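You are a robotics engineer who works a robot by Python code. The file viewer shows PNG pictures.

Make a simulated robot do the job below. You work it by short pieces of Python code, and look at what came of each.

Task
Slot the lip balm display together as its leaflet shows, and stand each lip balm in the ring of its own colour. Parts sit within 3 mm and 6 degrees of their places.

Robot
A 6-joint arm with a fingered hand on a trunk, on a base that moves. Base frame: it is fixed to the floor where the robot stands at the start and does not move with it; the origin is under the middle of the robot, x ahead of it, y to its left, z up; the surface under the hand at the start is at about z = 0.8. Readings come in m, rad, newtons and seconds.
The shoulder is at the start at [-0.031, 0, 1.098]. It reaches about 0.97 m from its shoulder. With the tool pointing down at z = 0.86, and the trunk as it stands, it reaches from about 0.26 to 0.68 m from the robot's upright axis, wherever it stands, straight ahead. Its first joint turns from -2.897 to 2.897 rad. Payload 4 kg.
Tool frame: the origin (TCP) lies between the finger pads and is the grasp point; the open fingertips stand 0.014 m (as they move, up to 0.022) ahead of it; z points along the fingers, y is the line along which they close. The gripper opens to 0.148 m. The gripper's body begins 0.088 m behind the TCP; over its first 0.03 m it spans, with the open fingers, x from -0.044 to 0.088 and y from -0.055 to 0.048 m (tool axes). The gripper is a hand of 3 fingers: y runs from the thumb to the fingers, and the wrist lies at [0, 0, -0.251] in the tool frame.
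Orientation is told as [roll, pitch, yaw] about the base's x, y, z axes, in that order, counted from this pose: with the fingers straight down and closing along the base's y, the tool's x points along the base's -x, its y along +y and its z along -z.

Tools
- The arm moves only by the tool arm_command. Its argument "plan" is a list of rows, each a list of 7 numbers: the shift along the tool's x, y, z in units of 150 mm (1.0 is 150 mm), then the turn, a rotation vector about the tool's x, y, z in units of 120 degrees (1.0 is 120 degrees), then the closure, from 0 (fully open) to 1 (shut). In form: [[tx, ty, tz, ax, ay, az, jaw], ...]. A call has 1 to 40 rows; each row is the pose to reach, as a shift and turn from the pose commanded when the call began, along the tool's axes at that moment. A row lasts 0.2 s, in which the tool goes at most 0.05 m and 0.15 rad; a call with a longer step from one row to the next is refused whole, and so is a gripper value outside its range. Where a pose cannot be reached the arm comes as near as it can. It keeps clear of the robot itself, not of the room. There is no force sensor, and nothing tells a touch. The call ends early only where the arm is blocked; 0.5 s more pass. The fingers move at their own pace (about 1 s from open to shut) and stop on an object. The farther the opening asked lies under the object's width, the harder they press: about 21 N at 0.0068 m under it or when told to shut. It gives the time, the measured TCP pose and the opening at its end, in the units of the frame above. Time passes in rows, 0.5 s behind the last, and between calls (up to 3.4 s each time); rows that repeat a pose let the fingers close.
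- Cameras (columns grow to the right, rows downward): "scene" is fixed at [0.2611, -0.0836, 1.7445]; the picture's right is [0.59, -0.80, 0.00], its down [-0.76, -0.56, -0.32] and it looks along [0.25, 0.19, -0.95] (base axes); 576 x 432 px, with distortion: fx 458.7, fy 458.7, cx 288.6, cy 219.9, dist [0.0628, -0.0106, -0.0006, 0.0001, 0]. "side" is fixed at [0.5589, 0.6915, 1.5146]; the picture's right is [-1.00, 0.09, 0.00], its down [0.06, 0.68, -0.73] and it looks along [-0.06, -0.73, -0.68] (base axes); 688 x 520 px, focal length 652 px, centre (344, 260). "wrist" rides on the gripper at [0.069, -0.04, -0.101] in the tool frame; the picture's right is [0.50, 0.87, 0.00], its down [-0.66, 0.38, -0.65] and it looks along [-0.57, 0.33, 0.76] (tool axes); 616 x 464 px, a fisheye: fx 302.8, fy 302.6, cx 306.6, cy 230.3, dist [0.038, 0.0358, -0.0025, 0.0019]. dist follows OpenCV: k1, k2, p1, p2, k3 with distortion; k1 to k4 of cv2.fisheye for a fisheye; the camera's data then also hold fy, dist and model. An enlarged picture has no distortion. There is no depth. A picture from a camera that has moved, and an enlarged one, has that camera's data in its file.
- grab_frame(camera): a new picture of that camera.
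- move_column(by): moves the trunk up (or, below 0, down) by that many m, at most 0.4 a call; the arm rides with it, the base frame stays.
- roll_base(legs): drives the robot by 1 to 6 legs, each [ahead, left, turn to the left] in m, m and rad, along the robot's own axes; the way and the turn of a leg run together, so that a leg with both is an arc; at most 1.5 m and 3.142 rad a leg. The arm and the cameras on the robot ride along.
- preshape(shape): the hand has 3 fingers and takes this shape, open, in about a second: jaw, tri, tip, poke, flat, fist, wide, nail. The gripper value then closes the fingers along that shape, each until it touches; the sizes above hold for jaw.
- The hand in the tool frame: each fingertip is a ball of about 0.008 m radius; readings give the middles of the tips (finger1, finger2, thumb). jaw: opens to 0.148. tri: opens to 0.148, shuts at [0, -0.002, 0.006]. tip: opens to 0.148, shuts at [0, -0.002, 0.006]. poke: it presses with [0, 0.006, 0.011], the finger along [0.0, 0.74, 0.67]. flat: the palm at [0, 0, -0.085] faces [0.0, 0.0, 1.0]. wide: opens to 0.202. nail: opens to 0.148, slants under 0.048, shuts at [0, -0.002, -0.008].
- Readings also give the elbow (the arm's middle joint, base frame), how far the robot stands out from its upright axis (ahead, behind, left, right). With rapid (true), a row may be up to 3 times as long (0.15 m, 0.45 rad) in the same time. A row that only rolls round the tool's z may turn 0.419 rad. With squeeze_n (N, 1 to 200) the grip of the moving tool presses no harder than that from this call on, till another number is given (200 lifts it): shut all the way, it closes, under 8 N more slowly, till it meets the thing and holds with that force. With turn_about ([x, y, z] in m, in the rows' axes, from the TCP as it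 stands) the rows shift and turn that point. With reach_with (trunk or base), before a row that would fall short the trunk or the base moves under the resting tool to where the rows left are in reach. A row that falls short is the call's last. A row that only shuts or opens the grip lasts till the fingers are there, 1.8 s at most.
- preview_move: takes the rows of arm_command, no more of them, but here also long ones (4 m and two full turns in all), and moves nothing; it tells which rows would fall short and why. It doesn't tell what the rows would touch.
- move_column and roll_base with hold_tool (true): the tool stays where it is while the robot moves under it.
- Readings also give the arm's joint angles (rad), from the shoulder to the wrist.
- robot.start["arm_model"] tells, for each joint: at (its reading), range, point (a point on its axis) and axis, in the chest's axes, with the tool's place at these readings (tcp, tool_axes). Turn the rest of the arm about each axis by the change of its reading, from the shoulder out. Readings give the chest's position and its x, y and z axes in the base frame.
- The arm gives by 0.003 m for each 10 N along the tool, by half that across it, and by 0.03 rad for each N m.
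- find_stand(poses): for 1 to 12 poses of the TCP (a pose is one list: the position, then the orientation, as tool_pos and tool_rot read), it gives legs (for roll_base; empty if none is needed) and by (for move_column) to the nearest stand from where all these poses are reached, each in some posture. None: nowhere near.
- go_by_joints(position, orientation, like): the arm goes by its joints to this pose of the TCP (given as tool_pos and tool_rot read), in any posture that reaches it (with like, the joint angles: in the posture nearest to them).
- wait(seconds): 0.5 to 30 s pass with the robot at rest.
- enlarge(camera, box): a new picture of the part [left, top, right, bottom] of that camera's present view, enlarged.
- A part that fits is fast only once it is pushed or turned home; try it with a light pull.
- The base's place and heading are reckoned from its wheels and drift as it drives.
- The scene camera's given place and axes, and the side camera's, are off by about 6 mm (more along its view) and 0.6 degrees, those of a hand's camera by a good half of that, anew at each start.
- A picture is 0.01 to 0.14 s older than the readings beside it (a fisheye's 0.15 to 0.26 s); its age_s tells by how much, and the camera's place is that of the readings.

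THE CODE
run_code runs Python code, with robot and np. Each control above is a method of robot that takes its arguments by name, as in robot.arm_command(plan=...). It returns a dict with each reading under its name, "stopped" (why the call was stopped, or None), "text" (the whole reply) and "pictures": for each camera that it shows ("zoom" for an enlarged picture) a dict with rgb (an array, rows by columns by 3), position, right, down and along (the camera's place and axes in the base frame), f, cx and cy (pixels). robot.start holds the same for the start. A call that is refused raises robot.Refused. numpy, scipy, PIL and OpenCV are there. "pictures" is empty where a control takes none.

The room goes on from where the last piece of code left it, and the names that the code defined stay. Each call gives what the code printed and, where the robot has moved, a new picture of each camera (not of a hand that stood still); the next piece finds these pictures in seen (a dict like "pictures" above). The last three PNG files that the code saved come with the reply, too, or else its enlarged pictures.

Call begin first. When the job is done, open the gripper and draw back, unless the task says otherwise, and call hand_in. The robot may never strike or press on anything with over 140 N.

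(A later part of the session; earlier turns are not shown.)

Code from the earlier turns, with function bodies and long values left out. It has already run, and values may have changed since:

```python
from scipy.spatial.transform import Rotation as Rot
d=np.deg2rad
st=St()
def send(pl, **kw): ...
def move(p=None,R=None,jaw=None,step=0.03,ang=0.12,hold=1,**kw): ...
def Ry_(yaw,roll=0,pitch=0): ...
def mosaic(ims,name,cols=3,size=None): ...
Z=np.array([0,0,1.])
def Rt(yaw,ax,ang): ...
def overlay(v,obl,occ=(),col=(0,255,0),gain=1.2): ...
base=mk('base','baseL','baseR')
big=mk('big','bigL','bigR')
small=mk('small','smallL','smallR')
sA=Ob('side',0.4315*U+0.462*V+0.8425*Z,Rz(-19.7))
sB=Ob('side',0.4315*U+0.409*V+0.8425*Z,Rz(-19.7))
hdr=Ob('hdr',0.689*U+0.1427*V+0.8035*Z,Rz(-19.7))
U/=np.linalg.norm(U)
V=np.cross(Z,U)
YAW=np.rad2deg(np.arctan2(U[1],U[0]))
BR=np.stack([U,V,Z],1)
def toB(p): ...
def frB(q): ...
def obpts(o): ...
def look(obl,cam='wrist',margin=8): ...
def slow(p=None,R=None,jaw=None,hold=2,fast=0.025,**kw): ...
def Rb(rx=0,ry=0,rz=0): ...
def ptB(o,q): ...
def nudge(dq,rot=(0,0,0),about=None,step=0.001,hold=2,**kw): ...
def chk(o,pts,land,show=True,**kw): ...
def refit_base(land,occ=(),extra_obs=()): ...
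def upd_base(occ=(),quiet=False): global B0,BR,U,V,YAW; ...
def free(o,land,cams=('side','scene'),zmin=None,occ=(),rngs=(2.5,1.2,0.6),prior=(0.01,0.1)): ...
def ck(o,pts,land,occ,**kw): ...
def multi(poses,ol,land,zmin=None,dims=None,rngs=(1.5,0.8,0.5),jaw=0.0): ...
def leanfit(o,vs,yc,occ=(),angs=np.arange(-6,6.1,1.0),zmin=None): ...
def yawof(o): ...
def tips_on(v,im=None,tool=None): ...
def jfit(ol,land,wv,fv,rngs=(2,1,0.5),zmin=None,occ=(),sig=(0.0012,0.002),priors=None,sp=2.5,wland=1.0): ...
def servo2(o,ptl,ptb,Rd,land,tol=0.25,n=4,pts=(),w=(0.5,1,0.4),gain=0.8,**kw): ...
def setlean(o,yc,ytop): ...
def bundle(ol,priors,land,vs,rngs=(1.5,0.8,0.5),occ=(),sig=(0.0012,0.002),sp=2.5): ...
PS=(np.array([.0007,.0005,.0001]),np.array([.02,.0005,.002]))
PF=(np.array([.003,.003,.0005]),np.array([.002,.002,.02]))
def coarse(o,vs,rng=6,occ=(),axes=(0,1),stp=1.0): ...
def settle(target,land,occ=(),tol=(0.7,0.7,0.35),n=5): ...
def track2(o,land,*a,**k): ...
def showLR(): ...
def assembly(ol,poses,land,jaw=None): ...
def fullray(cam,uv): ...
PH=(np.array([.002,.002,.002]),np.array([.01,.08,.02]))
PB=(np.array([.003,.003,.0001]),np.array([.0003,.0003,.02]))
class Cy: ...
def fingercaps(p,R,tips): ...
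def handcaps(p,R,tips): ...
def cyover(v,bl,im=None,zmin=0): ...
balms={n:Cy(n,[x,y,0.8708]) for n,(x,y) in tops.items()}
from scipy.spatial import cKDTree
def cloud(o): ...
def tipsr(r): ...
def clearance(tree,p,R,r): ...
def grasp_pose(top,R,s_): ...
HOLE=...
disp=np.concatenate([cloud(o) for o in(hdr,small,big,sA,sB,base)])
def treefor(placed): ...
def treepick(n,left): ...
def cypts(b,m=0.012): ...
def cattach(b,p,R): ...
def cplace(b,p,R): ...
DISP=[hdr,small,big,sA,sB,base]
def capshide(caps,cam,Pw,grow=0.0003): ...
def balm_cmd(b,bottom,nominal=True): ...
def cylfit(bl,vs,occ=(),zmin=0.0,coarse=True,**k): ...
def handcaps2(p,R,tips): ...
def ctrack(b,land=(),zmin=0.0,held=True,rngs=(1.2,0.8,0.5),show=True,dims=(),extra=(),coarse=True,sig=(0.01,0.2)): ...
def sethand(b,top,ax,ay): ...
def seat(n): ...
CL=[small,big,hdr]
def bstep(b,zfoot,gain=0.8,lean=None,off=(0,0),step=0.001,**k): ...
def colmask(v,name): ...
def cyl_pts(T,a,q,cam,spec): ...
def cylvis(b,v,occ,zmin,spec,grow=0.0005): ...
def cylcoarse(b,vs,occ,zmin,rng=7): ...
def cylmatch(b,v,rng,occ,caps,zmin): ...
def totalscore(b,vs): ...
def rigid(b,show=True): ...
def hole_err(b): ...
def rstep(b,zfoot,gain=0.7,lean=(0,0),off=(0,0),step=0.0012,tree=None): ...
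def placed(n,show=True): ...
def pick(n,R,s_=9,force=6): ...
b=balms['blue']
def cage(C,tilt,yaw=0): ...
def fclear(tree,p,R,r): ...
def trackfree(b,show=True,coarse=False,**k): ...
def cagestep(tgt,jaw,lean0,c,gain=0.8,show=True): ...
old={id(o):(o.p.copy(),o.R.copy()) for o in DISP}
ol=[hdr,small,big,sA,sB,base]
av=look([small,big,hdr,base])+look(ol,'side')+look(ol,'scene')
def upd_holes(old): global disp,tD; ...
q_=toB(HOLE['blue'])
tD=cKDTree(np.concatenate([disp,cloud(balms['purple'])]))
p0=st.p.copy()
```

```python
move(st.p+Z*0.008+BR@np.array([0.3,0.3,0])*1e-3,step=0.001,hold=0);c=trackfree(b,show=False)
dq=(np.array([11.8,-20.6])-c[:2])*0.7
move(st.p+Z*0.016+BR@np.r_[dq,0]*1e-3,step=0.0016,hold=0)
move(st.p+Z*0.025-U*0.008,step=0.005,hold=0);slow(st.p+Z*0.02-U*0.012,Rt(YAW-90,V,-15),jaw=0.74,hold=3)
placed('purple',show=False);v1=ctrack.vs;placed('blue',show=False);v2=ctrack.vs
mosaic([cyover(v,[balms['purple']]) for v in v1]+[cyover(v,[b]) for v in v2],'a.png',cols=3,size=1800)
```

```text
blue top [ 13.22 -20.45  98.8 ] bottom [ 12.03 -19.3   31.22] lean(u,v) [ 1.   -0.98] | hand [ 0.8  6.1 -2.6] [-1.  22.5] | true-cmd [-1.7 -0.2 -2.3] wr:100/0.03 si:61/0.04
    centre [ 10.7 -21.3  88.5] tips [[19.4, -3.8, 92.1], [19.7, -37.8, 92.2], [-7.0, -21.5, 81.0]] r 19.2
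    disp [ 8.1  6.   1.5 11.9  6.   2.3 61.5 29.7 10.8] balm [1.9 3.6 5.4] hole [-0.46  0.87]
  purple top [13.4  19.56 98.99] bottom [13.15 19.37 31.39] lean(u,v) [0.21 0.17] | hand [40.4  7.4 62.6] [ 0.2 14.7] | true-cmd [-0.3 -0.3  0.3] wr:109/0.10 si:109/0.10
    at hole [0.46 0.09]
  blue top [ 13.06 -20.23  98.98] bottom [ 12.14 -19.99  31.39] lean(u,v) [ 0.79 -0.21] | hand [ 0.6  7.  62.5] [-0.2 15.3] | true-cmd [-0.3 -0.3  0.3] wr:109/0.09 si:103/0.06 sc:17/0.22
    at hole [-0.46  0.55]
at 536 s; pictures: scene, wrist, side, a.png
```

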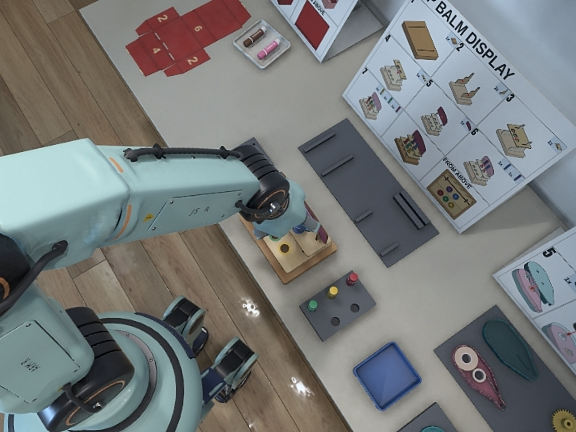

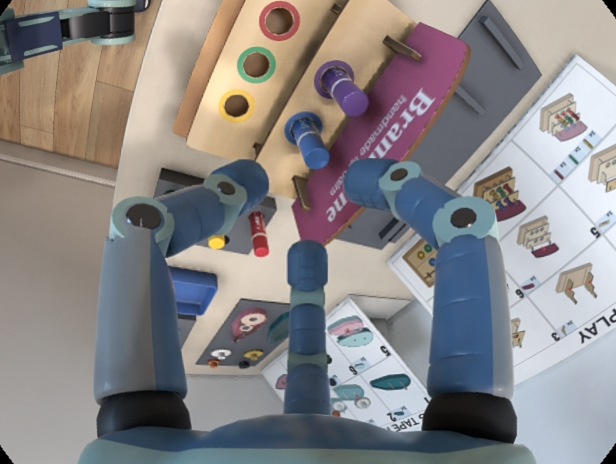

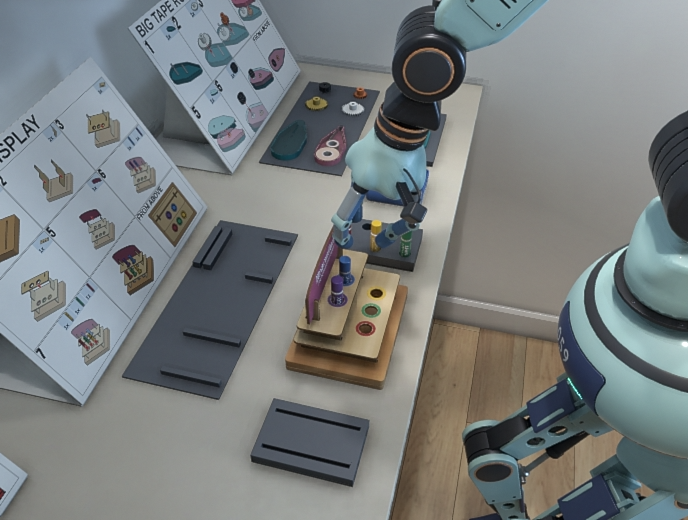

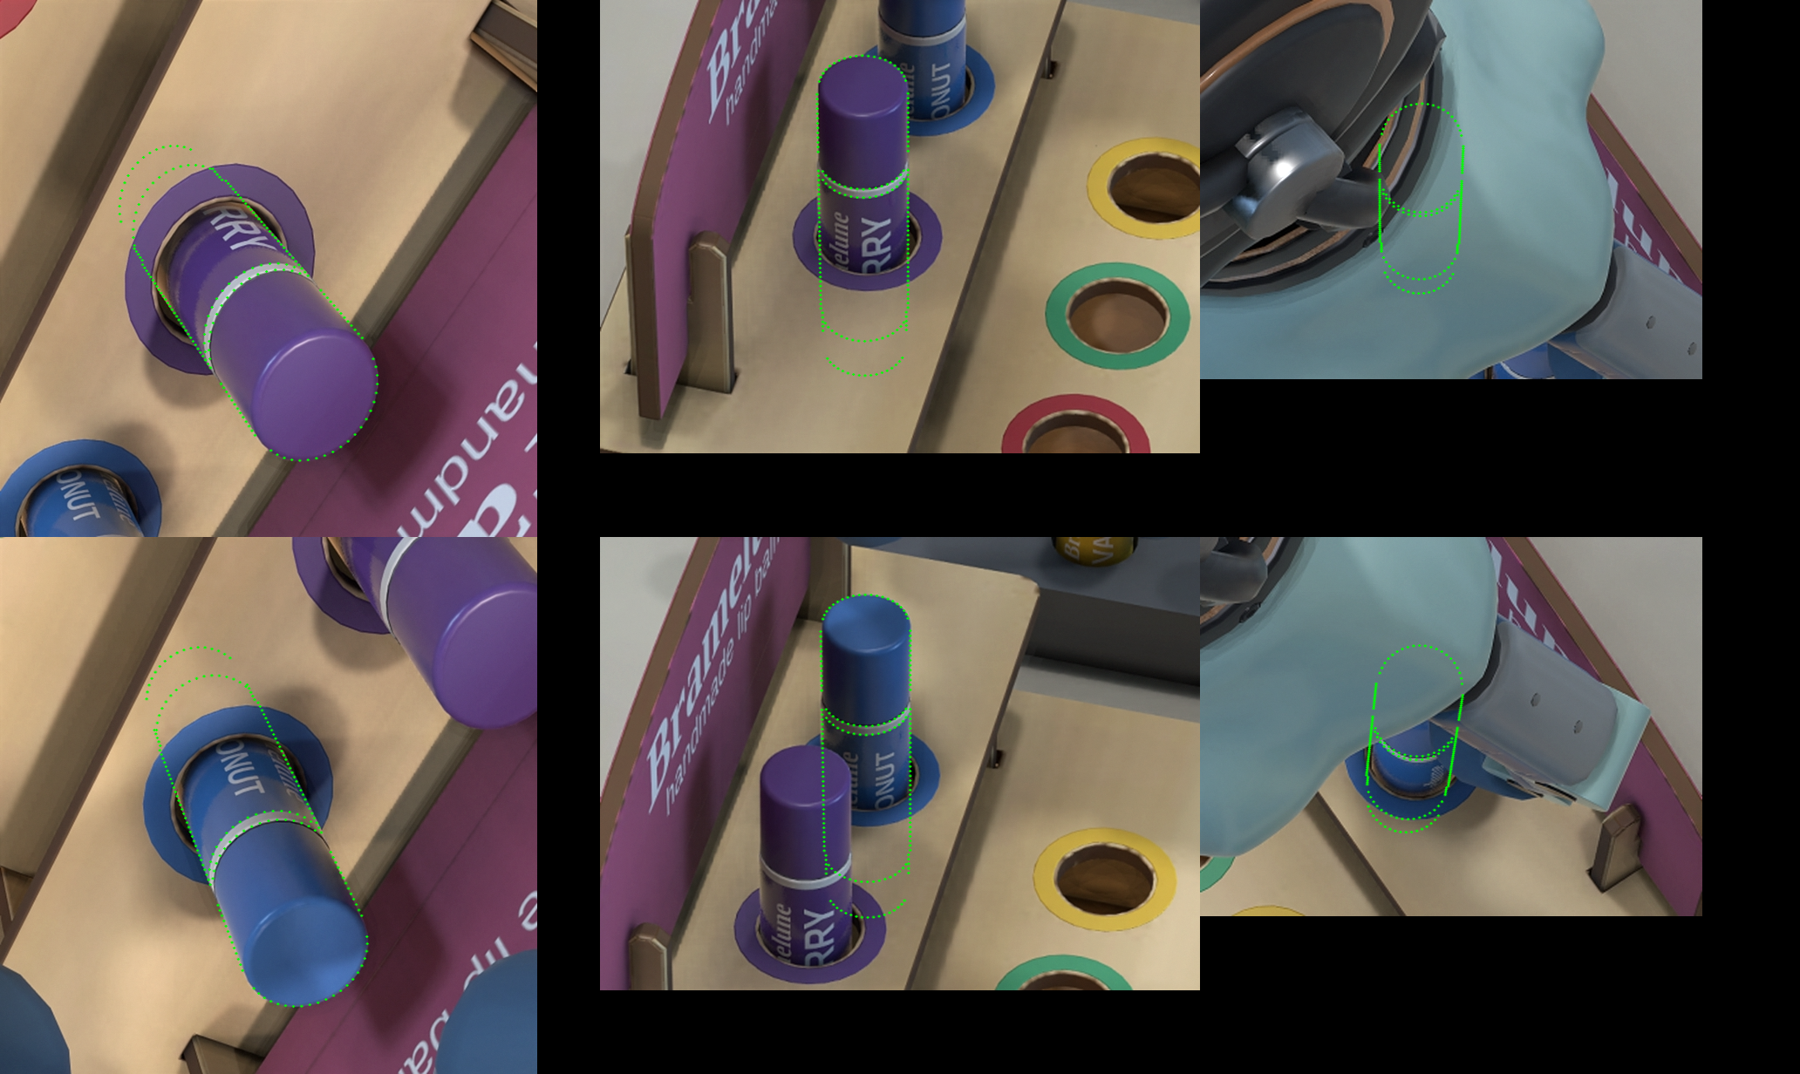

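```python
up=[cloud(balms['purple']),cloud(balms['blue'])]
def treefront(pl): return cKDTree(np.concatenate([disp]+up+[cloud(Cy(n,seat(n))) for n in pl]))
def Rh(yaw,tilt):
    R0=Ry_(YAW-90+yaw);ax=Rot.from_rotvec(Z*d(yaw)).apply(V);return Rt(YAW-90+yaw,ax,-tilt)
for n,pl in (('green',[]),('red',['green']),('yellow',['green','red']),('red',[]),('green',['red']),('green',['red','yellow'])):
    T=treefront(pl);res=[]
    for yaw in range(-60,61,6):
        for tilt in (0,6,12):
            for s_ in (6.5,9):
                p,R=grasp_pose(seat(n),Rh(yaw,tilt),s_)
                res.append((clearance(T,p,R,19),clearance(T,p,R,15.3),yaw,tilt,s_))
    res.sort(reverse=True);print(n,pl)
    for s_ in (6.5,9): print('   ',[np.round(x,1).tolist() for x in res if x[4]==s_][:4])
```

```text
green []
    [[3.1, 4.7, 0.0, 12.0, 6.5], [2.5, 4.2, 0.0, 6.0, 6.5], [2.0, 3.8, 0.0, 0.0, 6.5], [1.4, 3.2, 6.0, 12.0, 6.5]]
    [[2.6, 4.3, 0.0, 12.0, 9.0], [2.1, 3.8, 0.0, 6.0, 9.0], [1.4, 3.1, 0.0, 0.0, 9.0], [0.8, 2.8, 6.0, 12.0, 9.0]]
red ['green']
    [[0.8, 1.6, 6.0, 12.0, 6.5], [0.7, 1.9, 6.0, 6.0, 6.5], [0.2, 2.1, 6.0, 0.0, 6.5], [-0.4, 1.7, 12.0, 12.0, 6.5]]
    [[0.3, 0.8, 6.0, 12.0, 9.0], [0.2, 1.4, 6.0, 6.0, 9.0], [-0.5, 1.4, 6.0, 0.0, 9.0], [-1.1, -0.3, 0.0, 0.0, 9.0]]
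yellow ['green', 'red']
    [[0.9, 1.6, -6.0, 12.0, 6.5], [0.7, 2.0, -6.0, 6.0, 6.5], [0.2, 2.2, -6.0, 0.0, 6.5], [-0.4, 1.7, -12.0, 12.0, 6.5]]
    [[0.3, 0.9, -6.0, 12.0, 9.0], [0.2, 1.5, -6.0, 6.0, 9.0], [-0.5, 1.4, -6.0, 0.0, 9.0], [-1.0, -0.2, 0.0, 0.0, 9.0]]
red []
    [[3.0, 4.6, 0.0, 12.0, 6.5], [2.4, 4.2, 0.0, 6.0, 6.5], [2.0, 3.7, 0.0, 0.0, 6.5], [1.3, 3.2, 6.0, 12.0, 6.5]]
    [[2.5, 4.2, 0.0, 12.0, 9.0], [2.0, 3.7, 0.0, 6.0, 9.0], [1.4, 3.0, 0.0, 0.0, 9.0], [0.7, 2.7, 6.0, 12.0, 9.0]]
green ['red']
    [[0.9, 1.6, -6.0, 12.0, 6.5], [0.6, 2.0, -6.0, 6.0, 6.5], [0.1, 2.1, -6.0, 0.0, 6.5], [-0.4, 1.6, -12.0, 12.0, 6.5]]
    [[0.3, 0.9, -6.0, 12.0, 9.0], [0.1, 1.5, -6.0, 6.0, 9.0], [-0.6, 1.3, -6.0, 0.0, 9.0], [-1.0, -0.2, 0.0, 0.0, 9.0]]
green ['red', 'yellow']
    [[-0.8, 0.1, 0.0, 0.0, 6.5], [-1.2, -0.1, 0.0, 6.0, 6.5], [-1.5, -0.4, 0.0, 12.0, 6.5], [-3.3, -1.9, 6.0, 0.0, 6.5]]
    [[-1.1, -0.3, 0.0, 0.0, 9.0], [-1.6, -0.8, 0.0, 6.0, 9.0], [-2.2, -1.1, 0.0, 12.0, 9.0], [-3.7, -2.5, 6.0, 0.0, 9.0]]
at 536 s; pictures: none, as the robot has not moved
```

```python
def Rg(yaw,tu,tv):
    # wrist leans to the front by tu and to the left by tv
    return Rot.from_rotvec(-V*d(tu)-U*d(tv)).as_matrix()@Ry_(YAW-90+yaw)
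print(np.round(Rg(0,12,0)-Rt(YAW-90,V,-12),3).max(), np.round(-Rg(0,0,10)[:,2]@BR,2))
for n,pl in (('red',['green']),('yellow',['green','red'])):
    T=treefront(pl);res=[]
    for yaw in range(-60,61,3):
        for tu in (0,4,8,12):
          for tv in (-12,-8,-4,0,4,8,12):
            if np.hypot(tu,tv)>13: continue
            for s_ in (5.5,7):
                p,R=grasp_pose(seat(n),Rg(yaw,tu,tv),s_)
                res.append((clearance(T,p,R,18.5),clearance(T,p,R,15.3),yaw,tu,tv,s_))
    res.sort(reverse=True);print(n,pl)
    for s_ in (5.5,7): print('   ',[np.round(x,1).tolist() for x in res if x[5]==s_][:6])
```

```text
0.0 [-0.    0.17  0.98]
red ['green']
    [[2.8, 3.9, 6.0, 4.0, 12.0, 5.5], [2.5, 3.4, 6.0, 8.0, 8.0, 5.5], [2.2, 3.4, 6.0, 4.0, 8.0, 5.5], [2.2, 3.5, 6.0, 0.0, 12.0, 5.5], [2.1, 3.5, 9.0, 12.0, 4.0, 5.5], [2.1, 3.4, 9.0, 8.0, 8.0, 5.5]]
    [[2.1, 3.2, 6.0, 8.0, 8.0, 7.0], [2.1, 3.4, 6.0, 4.0, 12.0, 7.0], [1.9, 3.0, 3.0, 0.0, 12.0, 7.0], [1.8, 2.8, 3.0, 4.0, 12.0, 7.0], [1.6, 2.4, 6.0, 12.0, 4.0, 7.0], [1.6, 2.6, 6.0, 8.0, 4.0, 7.0]]
yellow ['green', 'red']
    [[2.8, 4.0, -6.0, 4.0, -12.0, 5.5], [2.5, 3.5, -6.0, 8.0, -8.0, 5.5], [2.2, 3.5, -6.0, 4.0, -8.0, 5.5], [2.1, 3.5, -6.0, 0.0, -12.0, 5.5], [2.1, 3.5, -9.0, 12.0, -4.0, 5.5], [2.1, 3.4, -9.0, 8.0, -8.0, 5.5]]
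    [[2.1, 3.2, -6.0, 8.0, -8.0, 7.0], [2.1, 3.4, -6.0, 4.0, -12.0, 7.0], [1.9, 3.1, -3.0, 0.0, -12.0, 7.0], [1.8, 3.0, -3.0, 4.0, -12.0, 7.0], [1.7, 2.5, -6.0, 12.0, -4.0, 7.0], [1.6, 2.5, -3.0, 0.0, -8.0, 7.0]]
at 536 s; pictures: none, as the robot has not moved
```

```python
RG={'green':Rg(0,10,0),'yellow':Rg(-6,7,-7),'red':Rg(6,7,7)}
for n,left in (('green',['yellow','red']),('yellow',['red']),('red',[])):
    print(n,balms[n],clearance(treepick(n,left),*grasp_pose(balms[n].p,RG[n],7),27.5))
b=balms['green'];pick('green',RG['green'],s_=7,force=6)
```

```text
green green top [ -48.77 -160.73   52.15] bottom [ -48.77 -160.73  -15.45] lean(u,v) [0. 0.] 23.92433752538915
yellow yellow top [  -0.83 -161.04   52.16] bottom [  -0.83 -161.04  -15.44] lean(u,v) [0. 0.] 20.819627740683575
red red top [  47.19 -161.24   52.12] bottom [  47.19 -161.24  -15.48] lean(u,v) [0. 0.] 26.384747922736423
  green top [ -48.25 -162.4    50.88] bottom [ -49.54 -160.78  -16.69] lean(u,v) [ 1.1  -1.37] | hand [-2.   2.1  1.8] [-1.3 10.8] | true-cmd [-0.8  0.3  1.3] wr:119/0.10 si:97/0.15
  green top [ -48.22 -163.05   50.32] bottom [ -49.47 -161.32  -17.24] lean(u,v) [ 1.06 -1.47] | hand [-1.   2.4  0.9] [-1.4 10.7] | true-cmd [-1.9  0.   1.5] wr:119/0.14 si:95/0.14
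  green top [ -48.81 -161.92   50.89] bottom [ -49.06 -161.49  -16.71] lean(u,v) [ 0.21 -0.37] | hand [ 0.8  0.8 -3. ] [-0.2  9.8] | true-cmd [-1.3  0.1 -0.4] wr:119/0.20 si:108/0.11
[[0.0112, 0.0053, 0.0051], [-0.0131, 0.0062, 0.0049], [-0.0002, -0.0152, 0.0048]] 0.0167
  green top [ -48.34 -164.41   50.83] bottom [ -47.95 -160.4   -16.65] lean(u,v) [-0.33 -3.4 ] | hand [-0.7  1.2 -3.2] [-3.3  9.3] | true-cmd [-0.7 -1.4 -2.1] wr:45/0.15 si:47/0.05
  green top [ -47.74 -161.4    85.48] bottom [ -45.94 -157.83   17.99] lean(u,v) [-1.53 -3.03] | hand [ 1.  0. -5.] [-2.9  8.1] | true-cmd [ 1.4 -0.1  0.9] wr:103/0.17 si:123/0.10
at 553 s; pictures: scene, wrist, side, a.png
```

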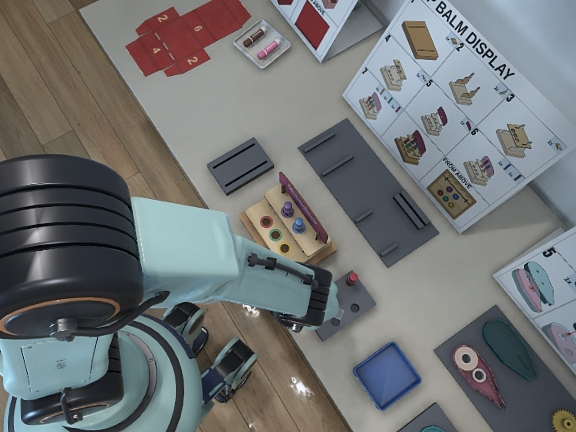

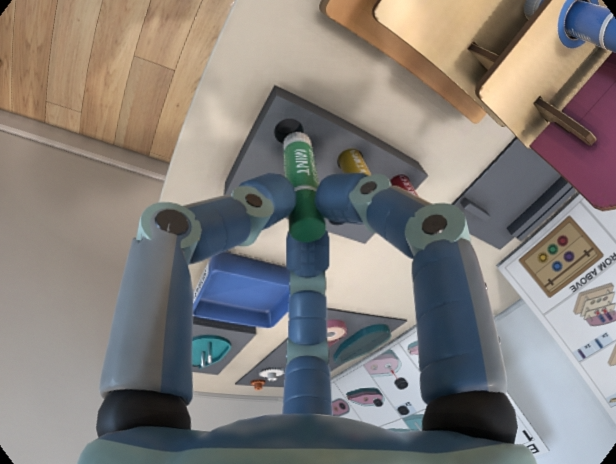

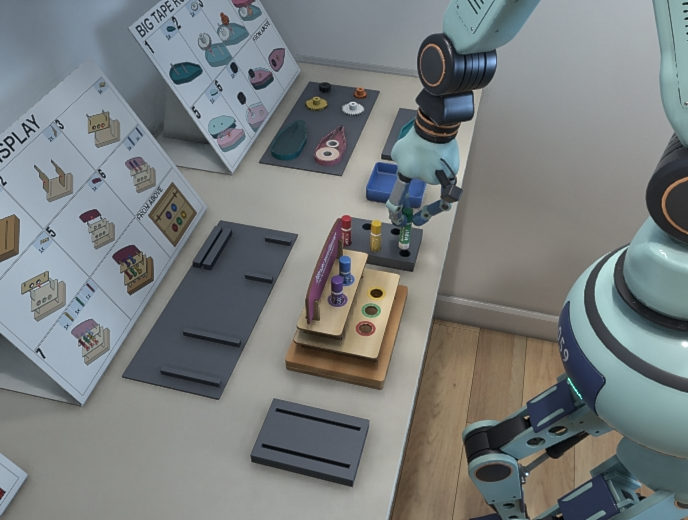

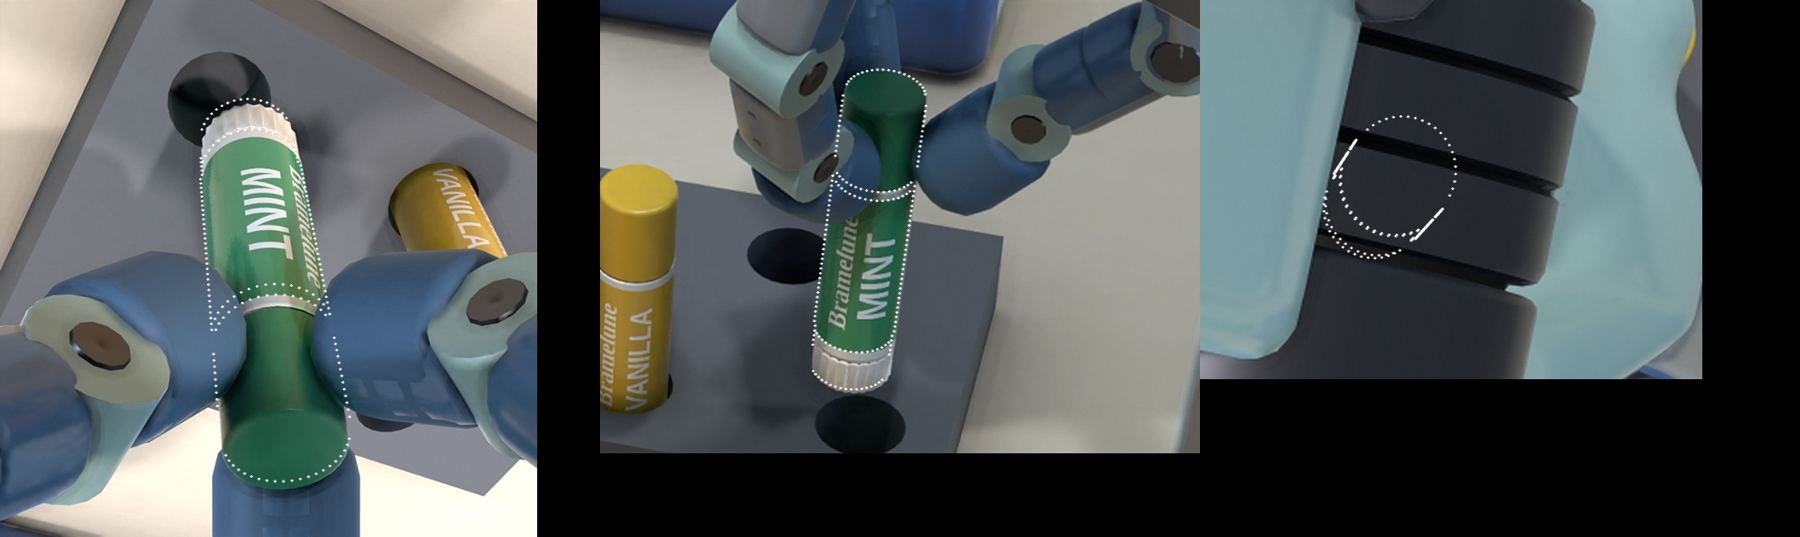

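```python
def carry(b,zc=0.05):
    n=b.name;pc,Rc=balm_cmd(b,HOLE[n]+Z*0.009)
    z_=pc[2]+zc
    move([st.p[0],st.p[1],z_],step=0.012,hold=0)
    w=pc+Z*zc-U*0.02
    move(w,Rc,step=0.012,hold=0);slow(pc+Z*0.012-U*0.002,Rc,hold=0);slow(pc,Rc)
    ctrack(b,CL);print(hole_err(b)[:2])
carry(b,0.03)
```

```text
green top [-29.22  -4.47 107.66] bottom [-28.18  -3.78  40.07] lean(u,v) [-0.88 -0.59] | hand [-1.4  1.  -3.7] [-3.1  6.8] | true-cmd [-0.6 -1.4  1.4] wr:136/0.11 si:136/0.11 sc:38/0.12
(array([ 1.6469, -3.177 ]), np.float64(40.06806945430175))
at 561 s; pictures: scene, wrist, side, a.png
```

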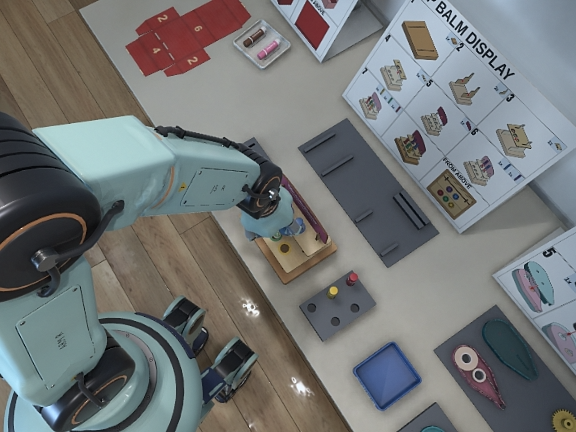

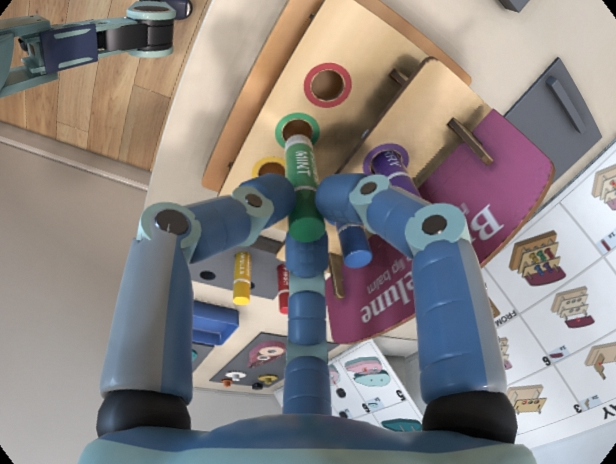

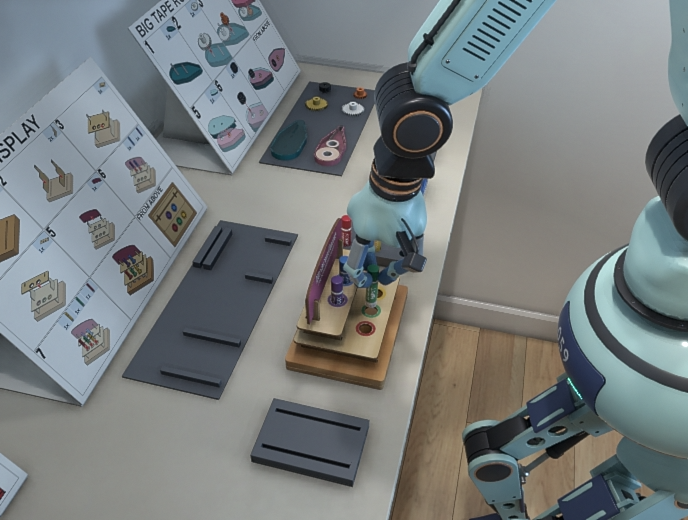

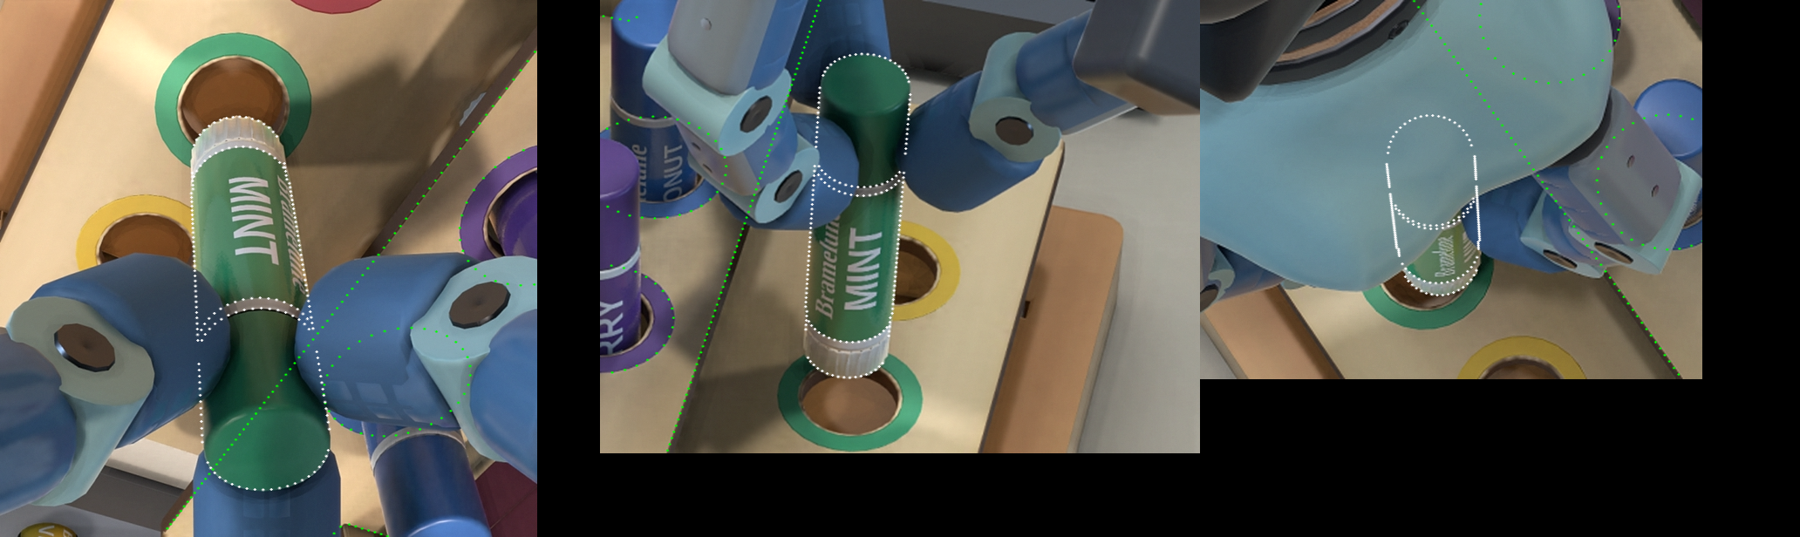

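```python
e,z_=bstep(b,35.0,coarse=False,rngs=(1.5,1,0.5),lean=(-0.5,0))
for i in range(4):
    e,z_=bstep(b,33.0,gain=0.7,coarse=False,rngs=(1.5,1,0.5))
    if np.abs(e).max()<0.5: break
```

```text
green top [-30.59   0.26 101.69] bottom [-30.43  -0.99  34.11] lean(u,v) [-0.14  1.06] | hand [-1.   1.  -3.8] [-1.9  7.3] | true-cmd [-0.9 -0.1  0.5] wr:138/0.10 si:136/0.09 sc:36/0.11
     at hole [-0.6  -0.39] foot z 34.1
  green top [-29.61  -0.5  100.39] bottom [-29.76  -2.03  32.81] lean(u,v) [0.13 1.3 ] | hand [-1.1  1.1 -3.6] [-2.1  7.2] | true-cmd [-0.6 -1.   0.5] wr:139/0.07 si:136/0.08 sc:46/0.12
     at hole [ 0.07 -1.43] foot z 32.8
  green top [-30.46   0.24 100.65] bottom [-30.6   -1.48  33.08] lean(u,v) [0.12 1.46] | hand [-1.   1.  -3.7] [-1.9  7.3] | true-cmd [-1.2 -1.5  0.4] wr:139/0.10 si:135/0.11 sc:40/0.16
     at hole [-0.77 -0.88] foot z 33.1
  green top [-30.8    1.84 100.64] bottom [-30.63  -0.14  33.07] lean(u,v) [-0.15  1.68] | hand [-0.9  0.9 -3.8] [-1.7  7. ] | true-cmd [-2.  -0.6  0.5] wr:136/0.08 si:134/0.10 sc:46/0.14
     at hole [-0.8   0.47] foot z 33.1
  green top [-30.24   2.62 100.57] bottom [-30.08   0.66  33.  ] lean(u,v) [-0.14  1.66] | hand [-0.9  0.9 -3.8] [-1.7  7. ] | true-cmd [-2.   0.6  0.5] wr:136/0.08 si:134/0.10 sc:53/0.07
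     at hole [-0.25  1.26] foot z 33.0
at 566 s; pictures: scene, wrist, side, a.png
```

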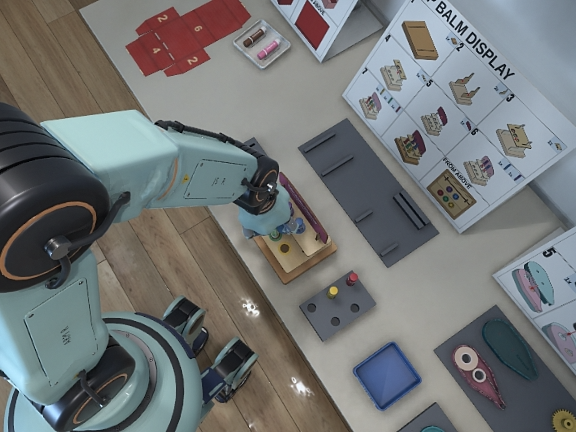

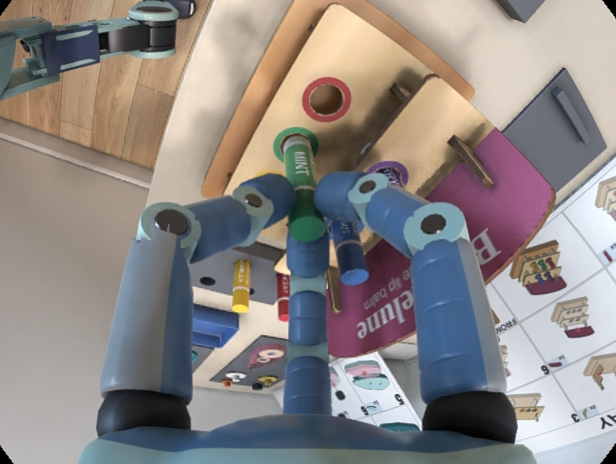

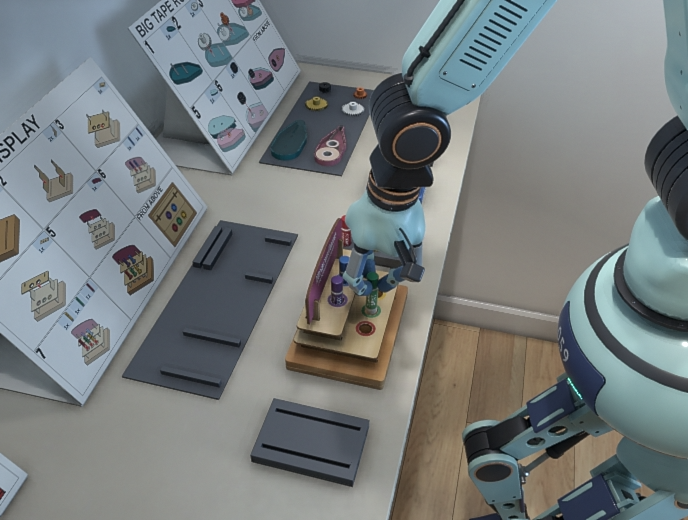

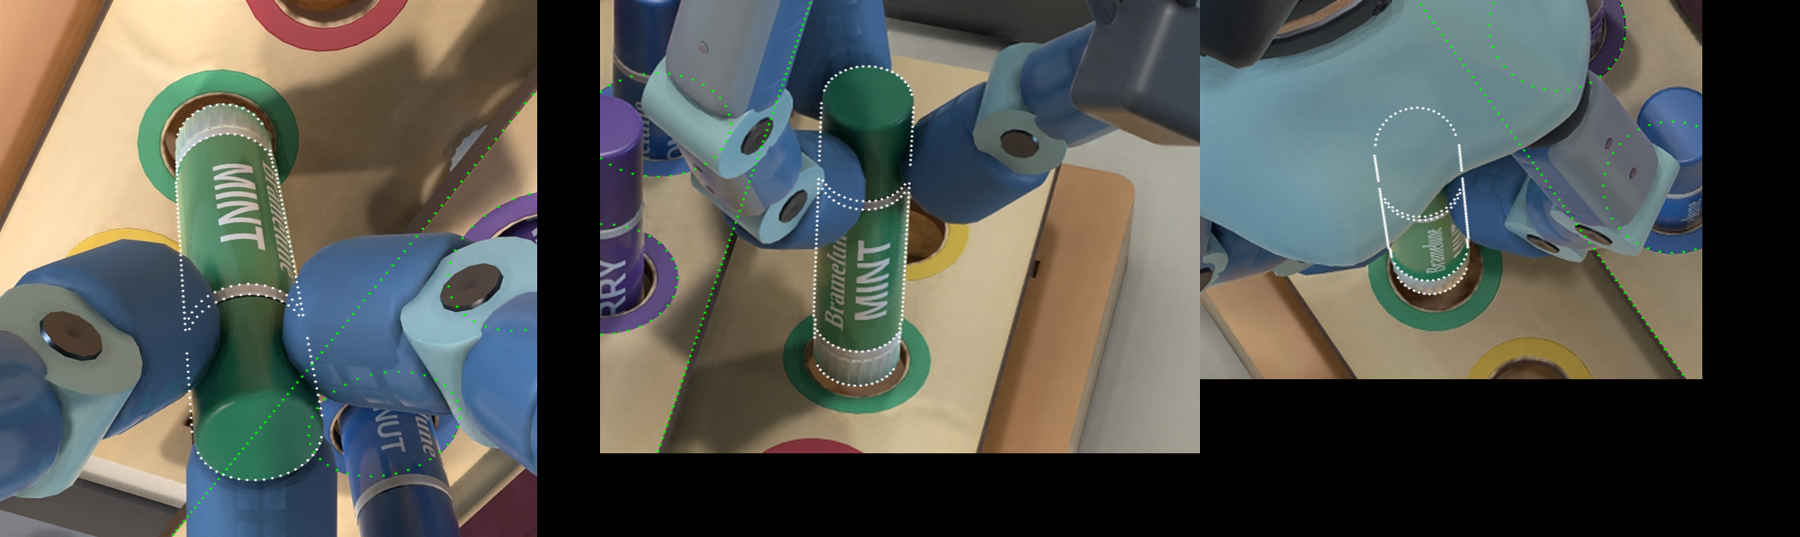

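```python
for i in range(3):
    e,z_=bstep(b,32.0,gain=0.7,coarse=False,rngs=(1.5,1,0.5),show=False)
    if np.hypot(*e)<0.8: break
hp0,ha0=b.hp.copy(),b.ha.copy()
if np.hypot(*e)<1.0: bstep(b,27.0,gain=0.5,coarse=False,rngs=(1.5,1,0.5))
```

```text
green top [-29.55   0.55  99.13] bottom [-29.04  -0.93  31.54] lean(u,v) [-0.44  1.26] | hand [-1.   0.8 -4. ] [-2.1  6.7] | true-cmd [-1.4 -0.5 -0.2] wr:133/0.10 si:133/0.09 sc:46/0.12
     at hole [ 0.79 -0.33] foot z 31.5
  green top [-29.74   1.86  99.84] bottom [-29.24   0.43  32.26] lean(u,v) [-0.43  1.21] | hand [-1.3  0.9 -3.7] [-2.2  6.7] | true-cmd [-1.1  0.8  0.4] wr:133/0.10 si:133/0.10 sc:49/0.15
     at hole [0.59 1.03] foot z 32.3
  green top [-31.41   0.72  99.58] bottom [-30.84  -0.75  32.  ] lean(u,v) [-0.49  1.25] | hand [-1.   0.8 -4. ] [-2.2  6.6] | true-cmd [-2.2  0.1  0. ] wr:133/0.11 si:133/0.10 sc:39/0.15
     at hole [-1.01 -0.15] foot z 32.0
at 569 s; pictures: scene, wrist, side, 2628_zoom.png, 2630_zoom.png, 2632_zoom.png
```

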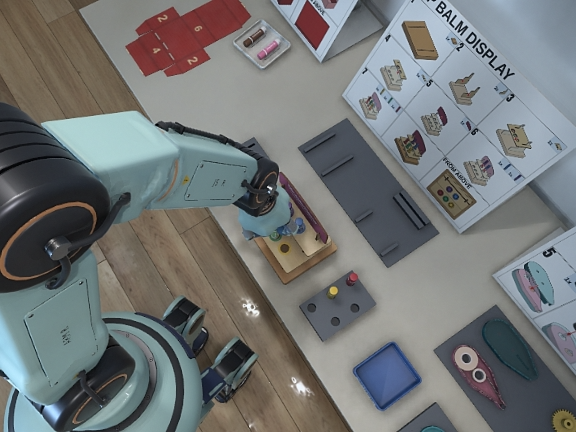

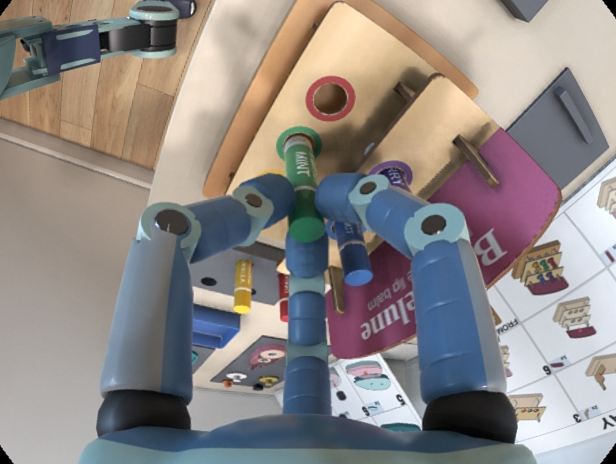

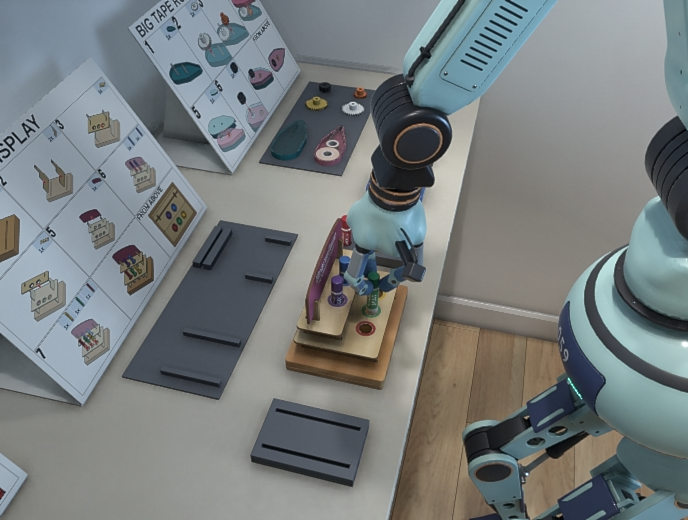

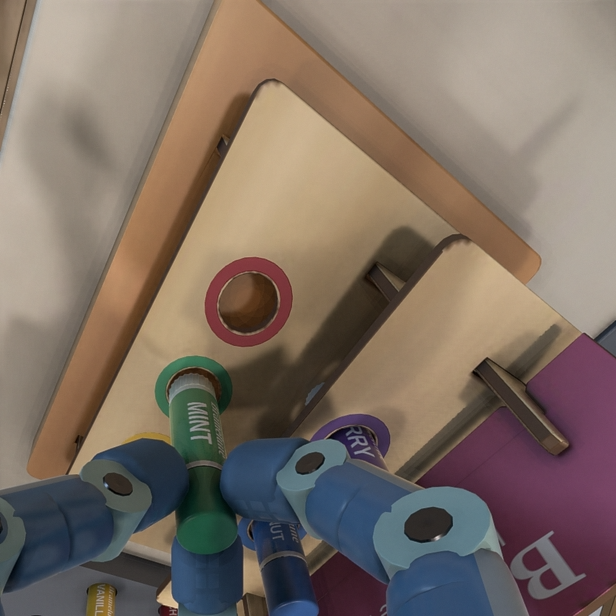

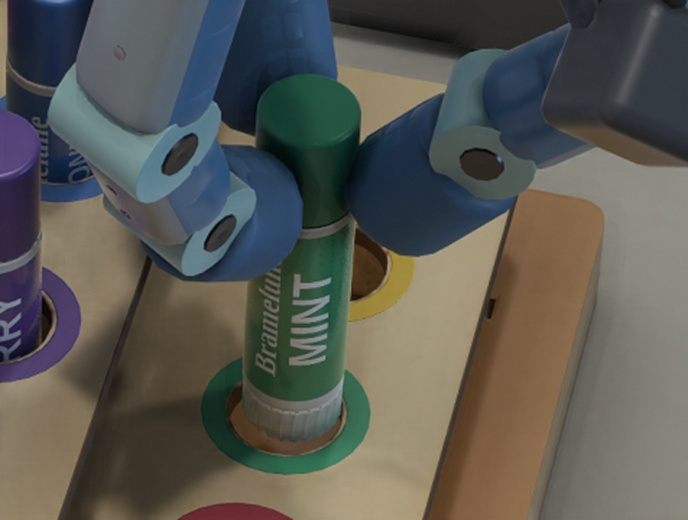

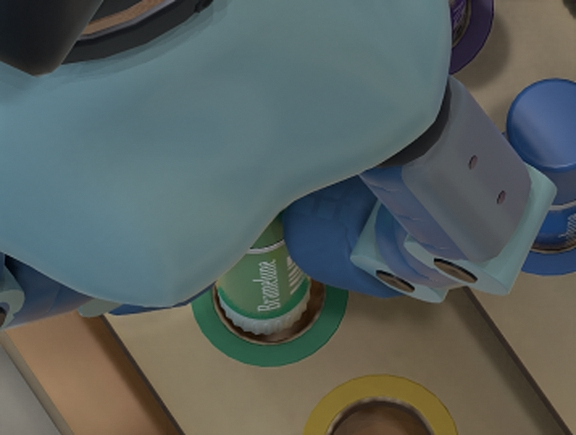

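```python
bstep(b,29.3,gain=0.6,coarse=False,rngs=(1.5,1,0.5),show=False)
bstep(b,26.0,gain=0.5,coarse=False,rngs=(1.5,1,0.5))
```

```text
green top [-30.36  -0.02  97.38] bottom [-29.45  -1.7   29.81] lean(u,v) [-0.78  1.43] | hand [-1.   0.6 -4. ] [-2.   6.3] | true-cmd [-1.6 -0.7  0.6] wr:137/0.09 si:137/0.13 sc:48/0.13
     at hole [ 0.38 -1.1 ] foot z 29.8
  green top [-30.28   0.16  93.46] bottom [-29.36  -1.31  25.88] lean(u,v) [-0.78  1.25] | hand [-1.1  0.5 -4. ] [-2.1  6.3] | true-cmd [-1.3 -1.1  0.4] wr:132/0.06 si:121/0.11 sc:37/0.12
     at hole [ 0.43 -0.65] foot z 25.9
at 571 s; pictures: scene, wrist, side, a.png
```

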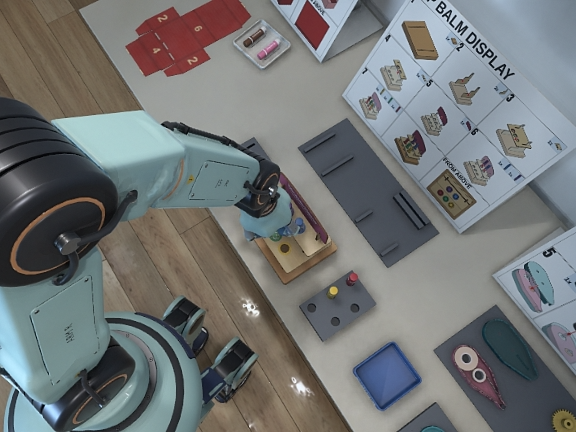

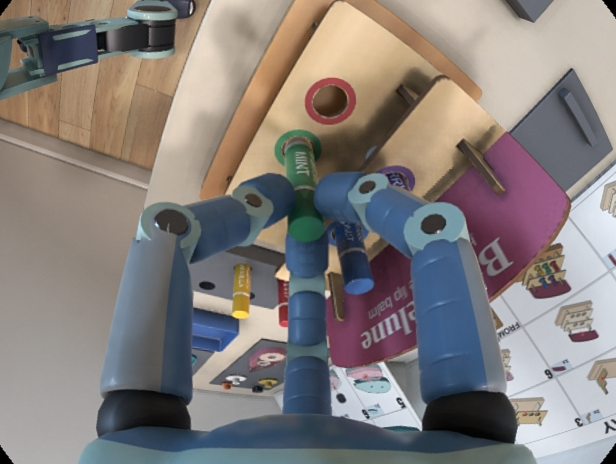

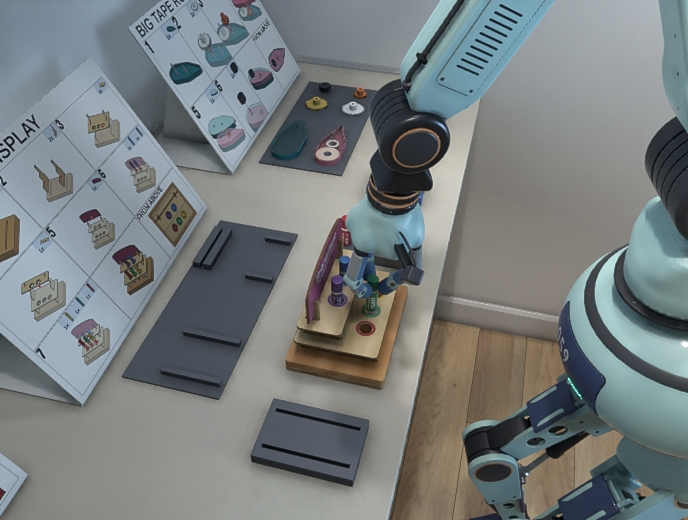

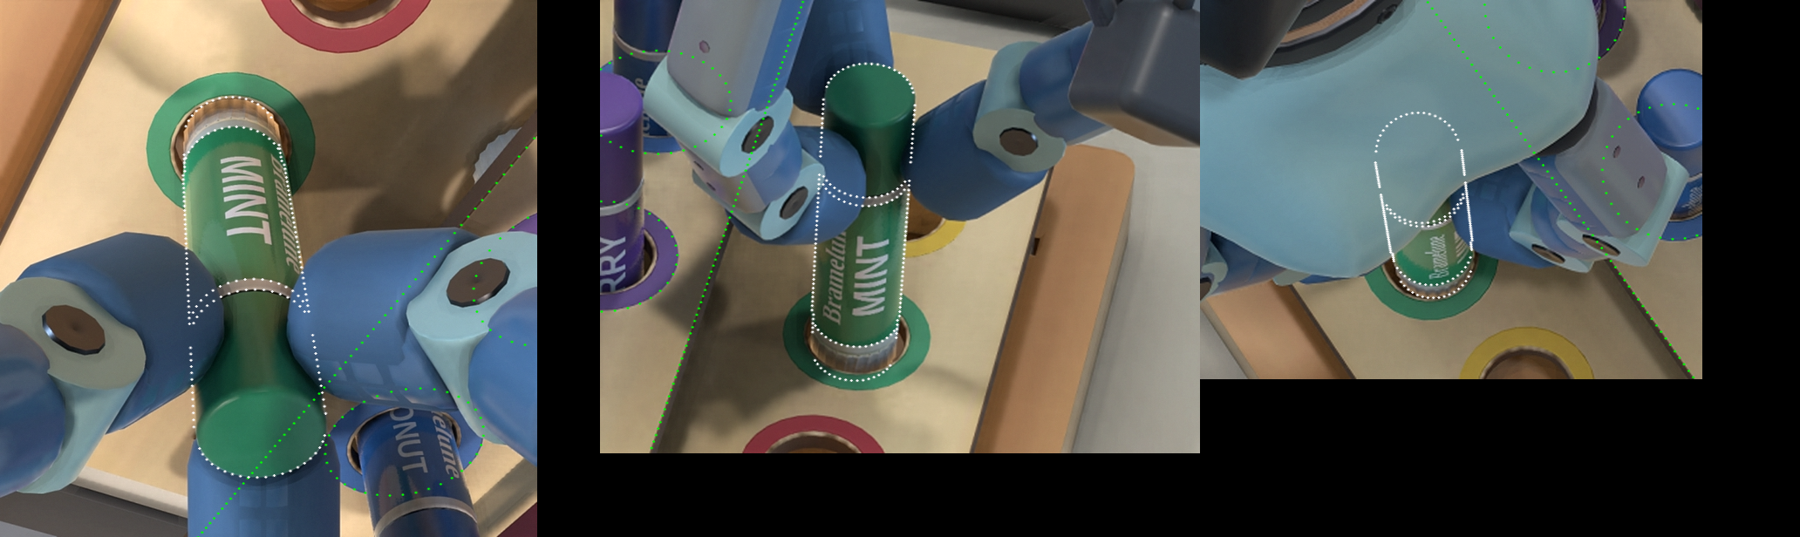

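```python
T=treefront([])
bstep(b,21.5,gain=0.6,coarse=False,rngs=(1.5,1,0.5),show=False,zmin=HOLE['green'][2]+0.001)
sethand(b,(-1.0,0.6,-4.0),-2.1,6.3);rigid(b,show=False)
for zf in (14,7): rstep(b,zf,lean=(0,0),tree=T)
```

```text
green top [-29.95   1.6   90.01] bottom [-29.34  -0.29  22.44] lean(u,v) [-0.52  1.61] | hand [-1.   0.9 -4.1] [-1.8  6.6] | true-cmd [-1.1 -0.1  1.2] wr:107/0.09 si:110/0.10 sc:23/0.11
     at hole [0.43 0.48] foot z 22.4
  green top [-30.22   0.61  82.23] bottom [-30.07   0.41  14.64] lean(u,v) [-0.13  0.16] at hole [-0.27  1.05] true-cmd [-1.4  0.7  1.9] gap 9.1/7.8
  green top [-29.73  -0.93  73.6 ] bottom [-29.9   -1.06   6.  ] lean(u,v) [0.15 0.1 ] at hole [-0.01 -0.41] true-cmd [-1.2 -0.   0.9] gap 4.4/2.6
at 576 s; pictures: scene, wrist, side, a.png
```

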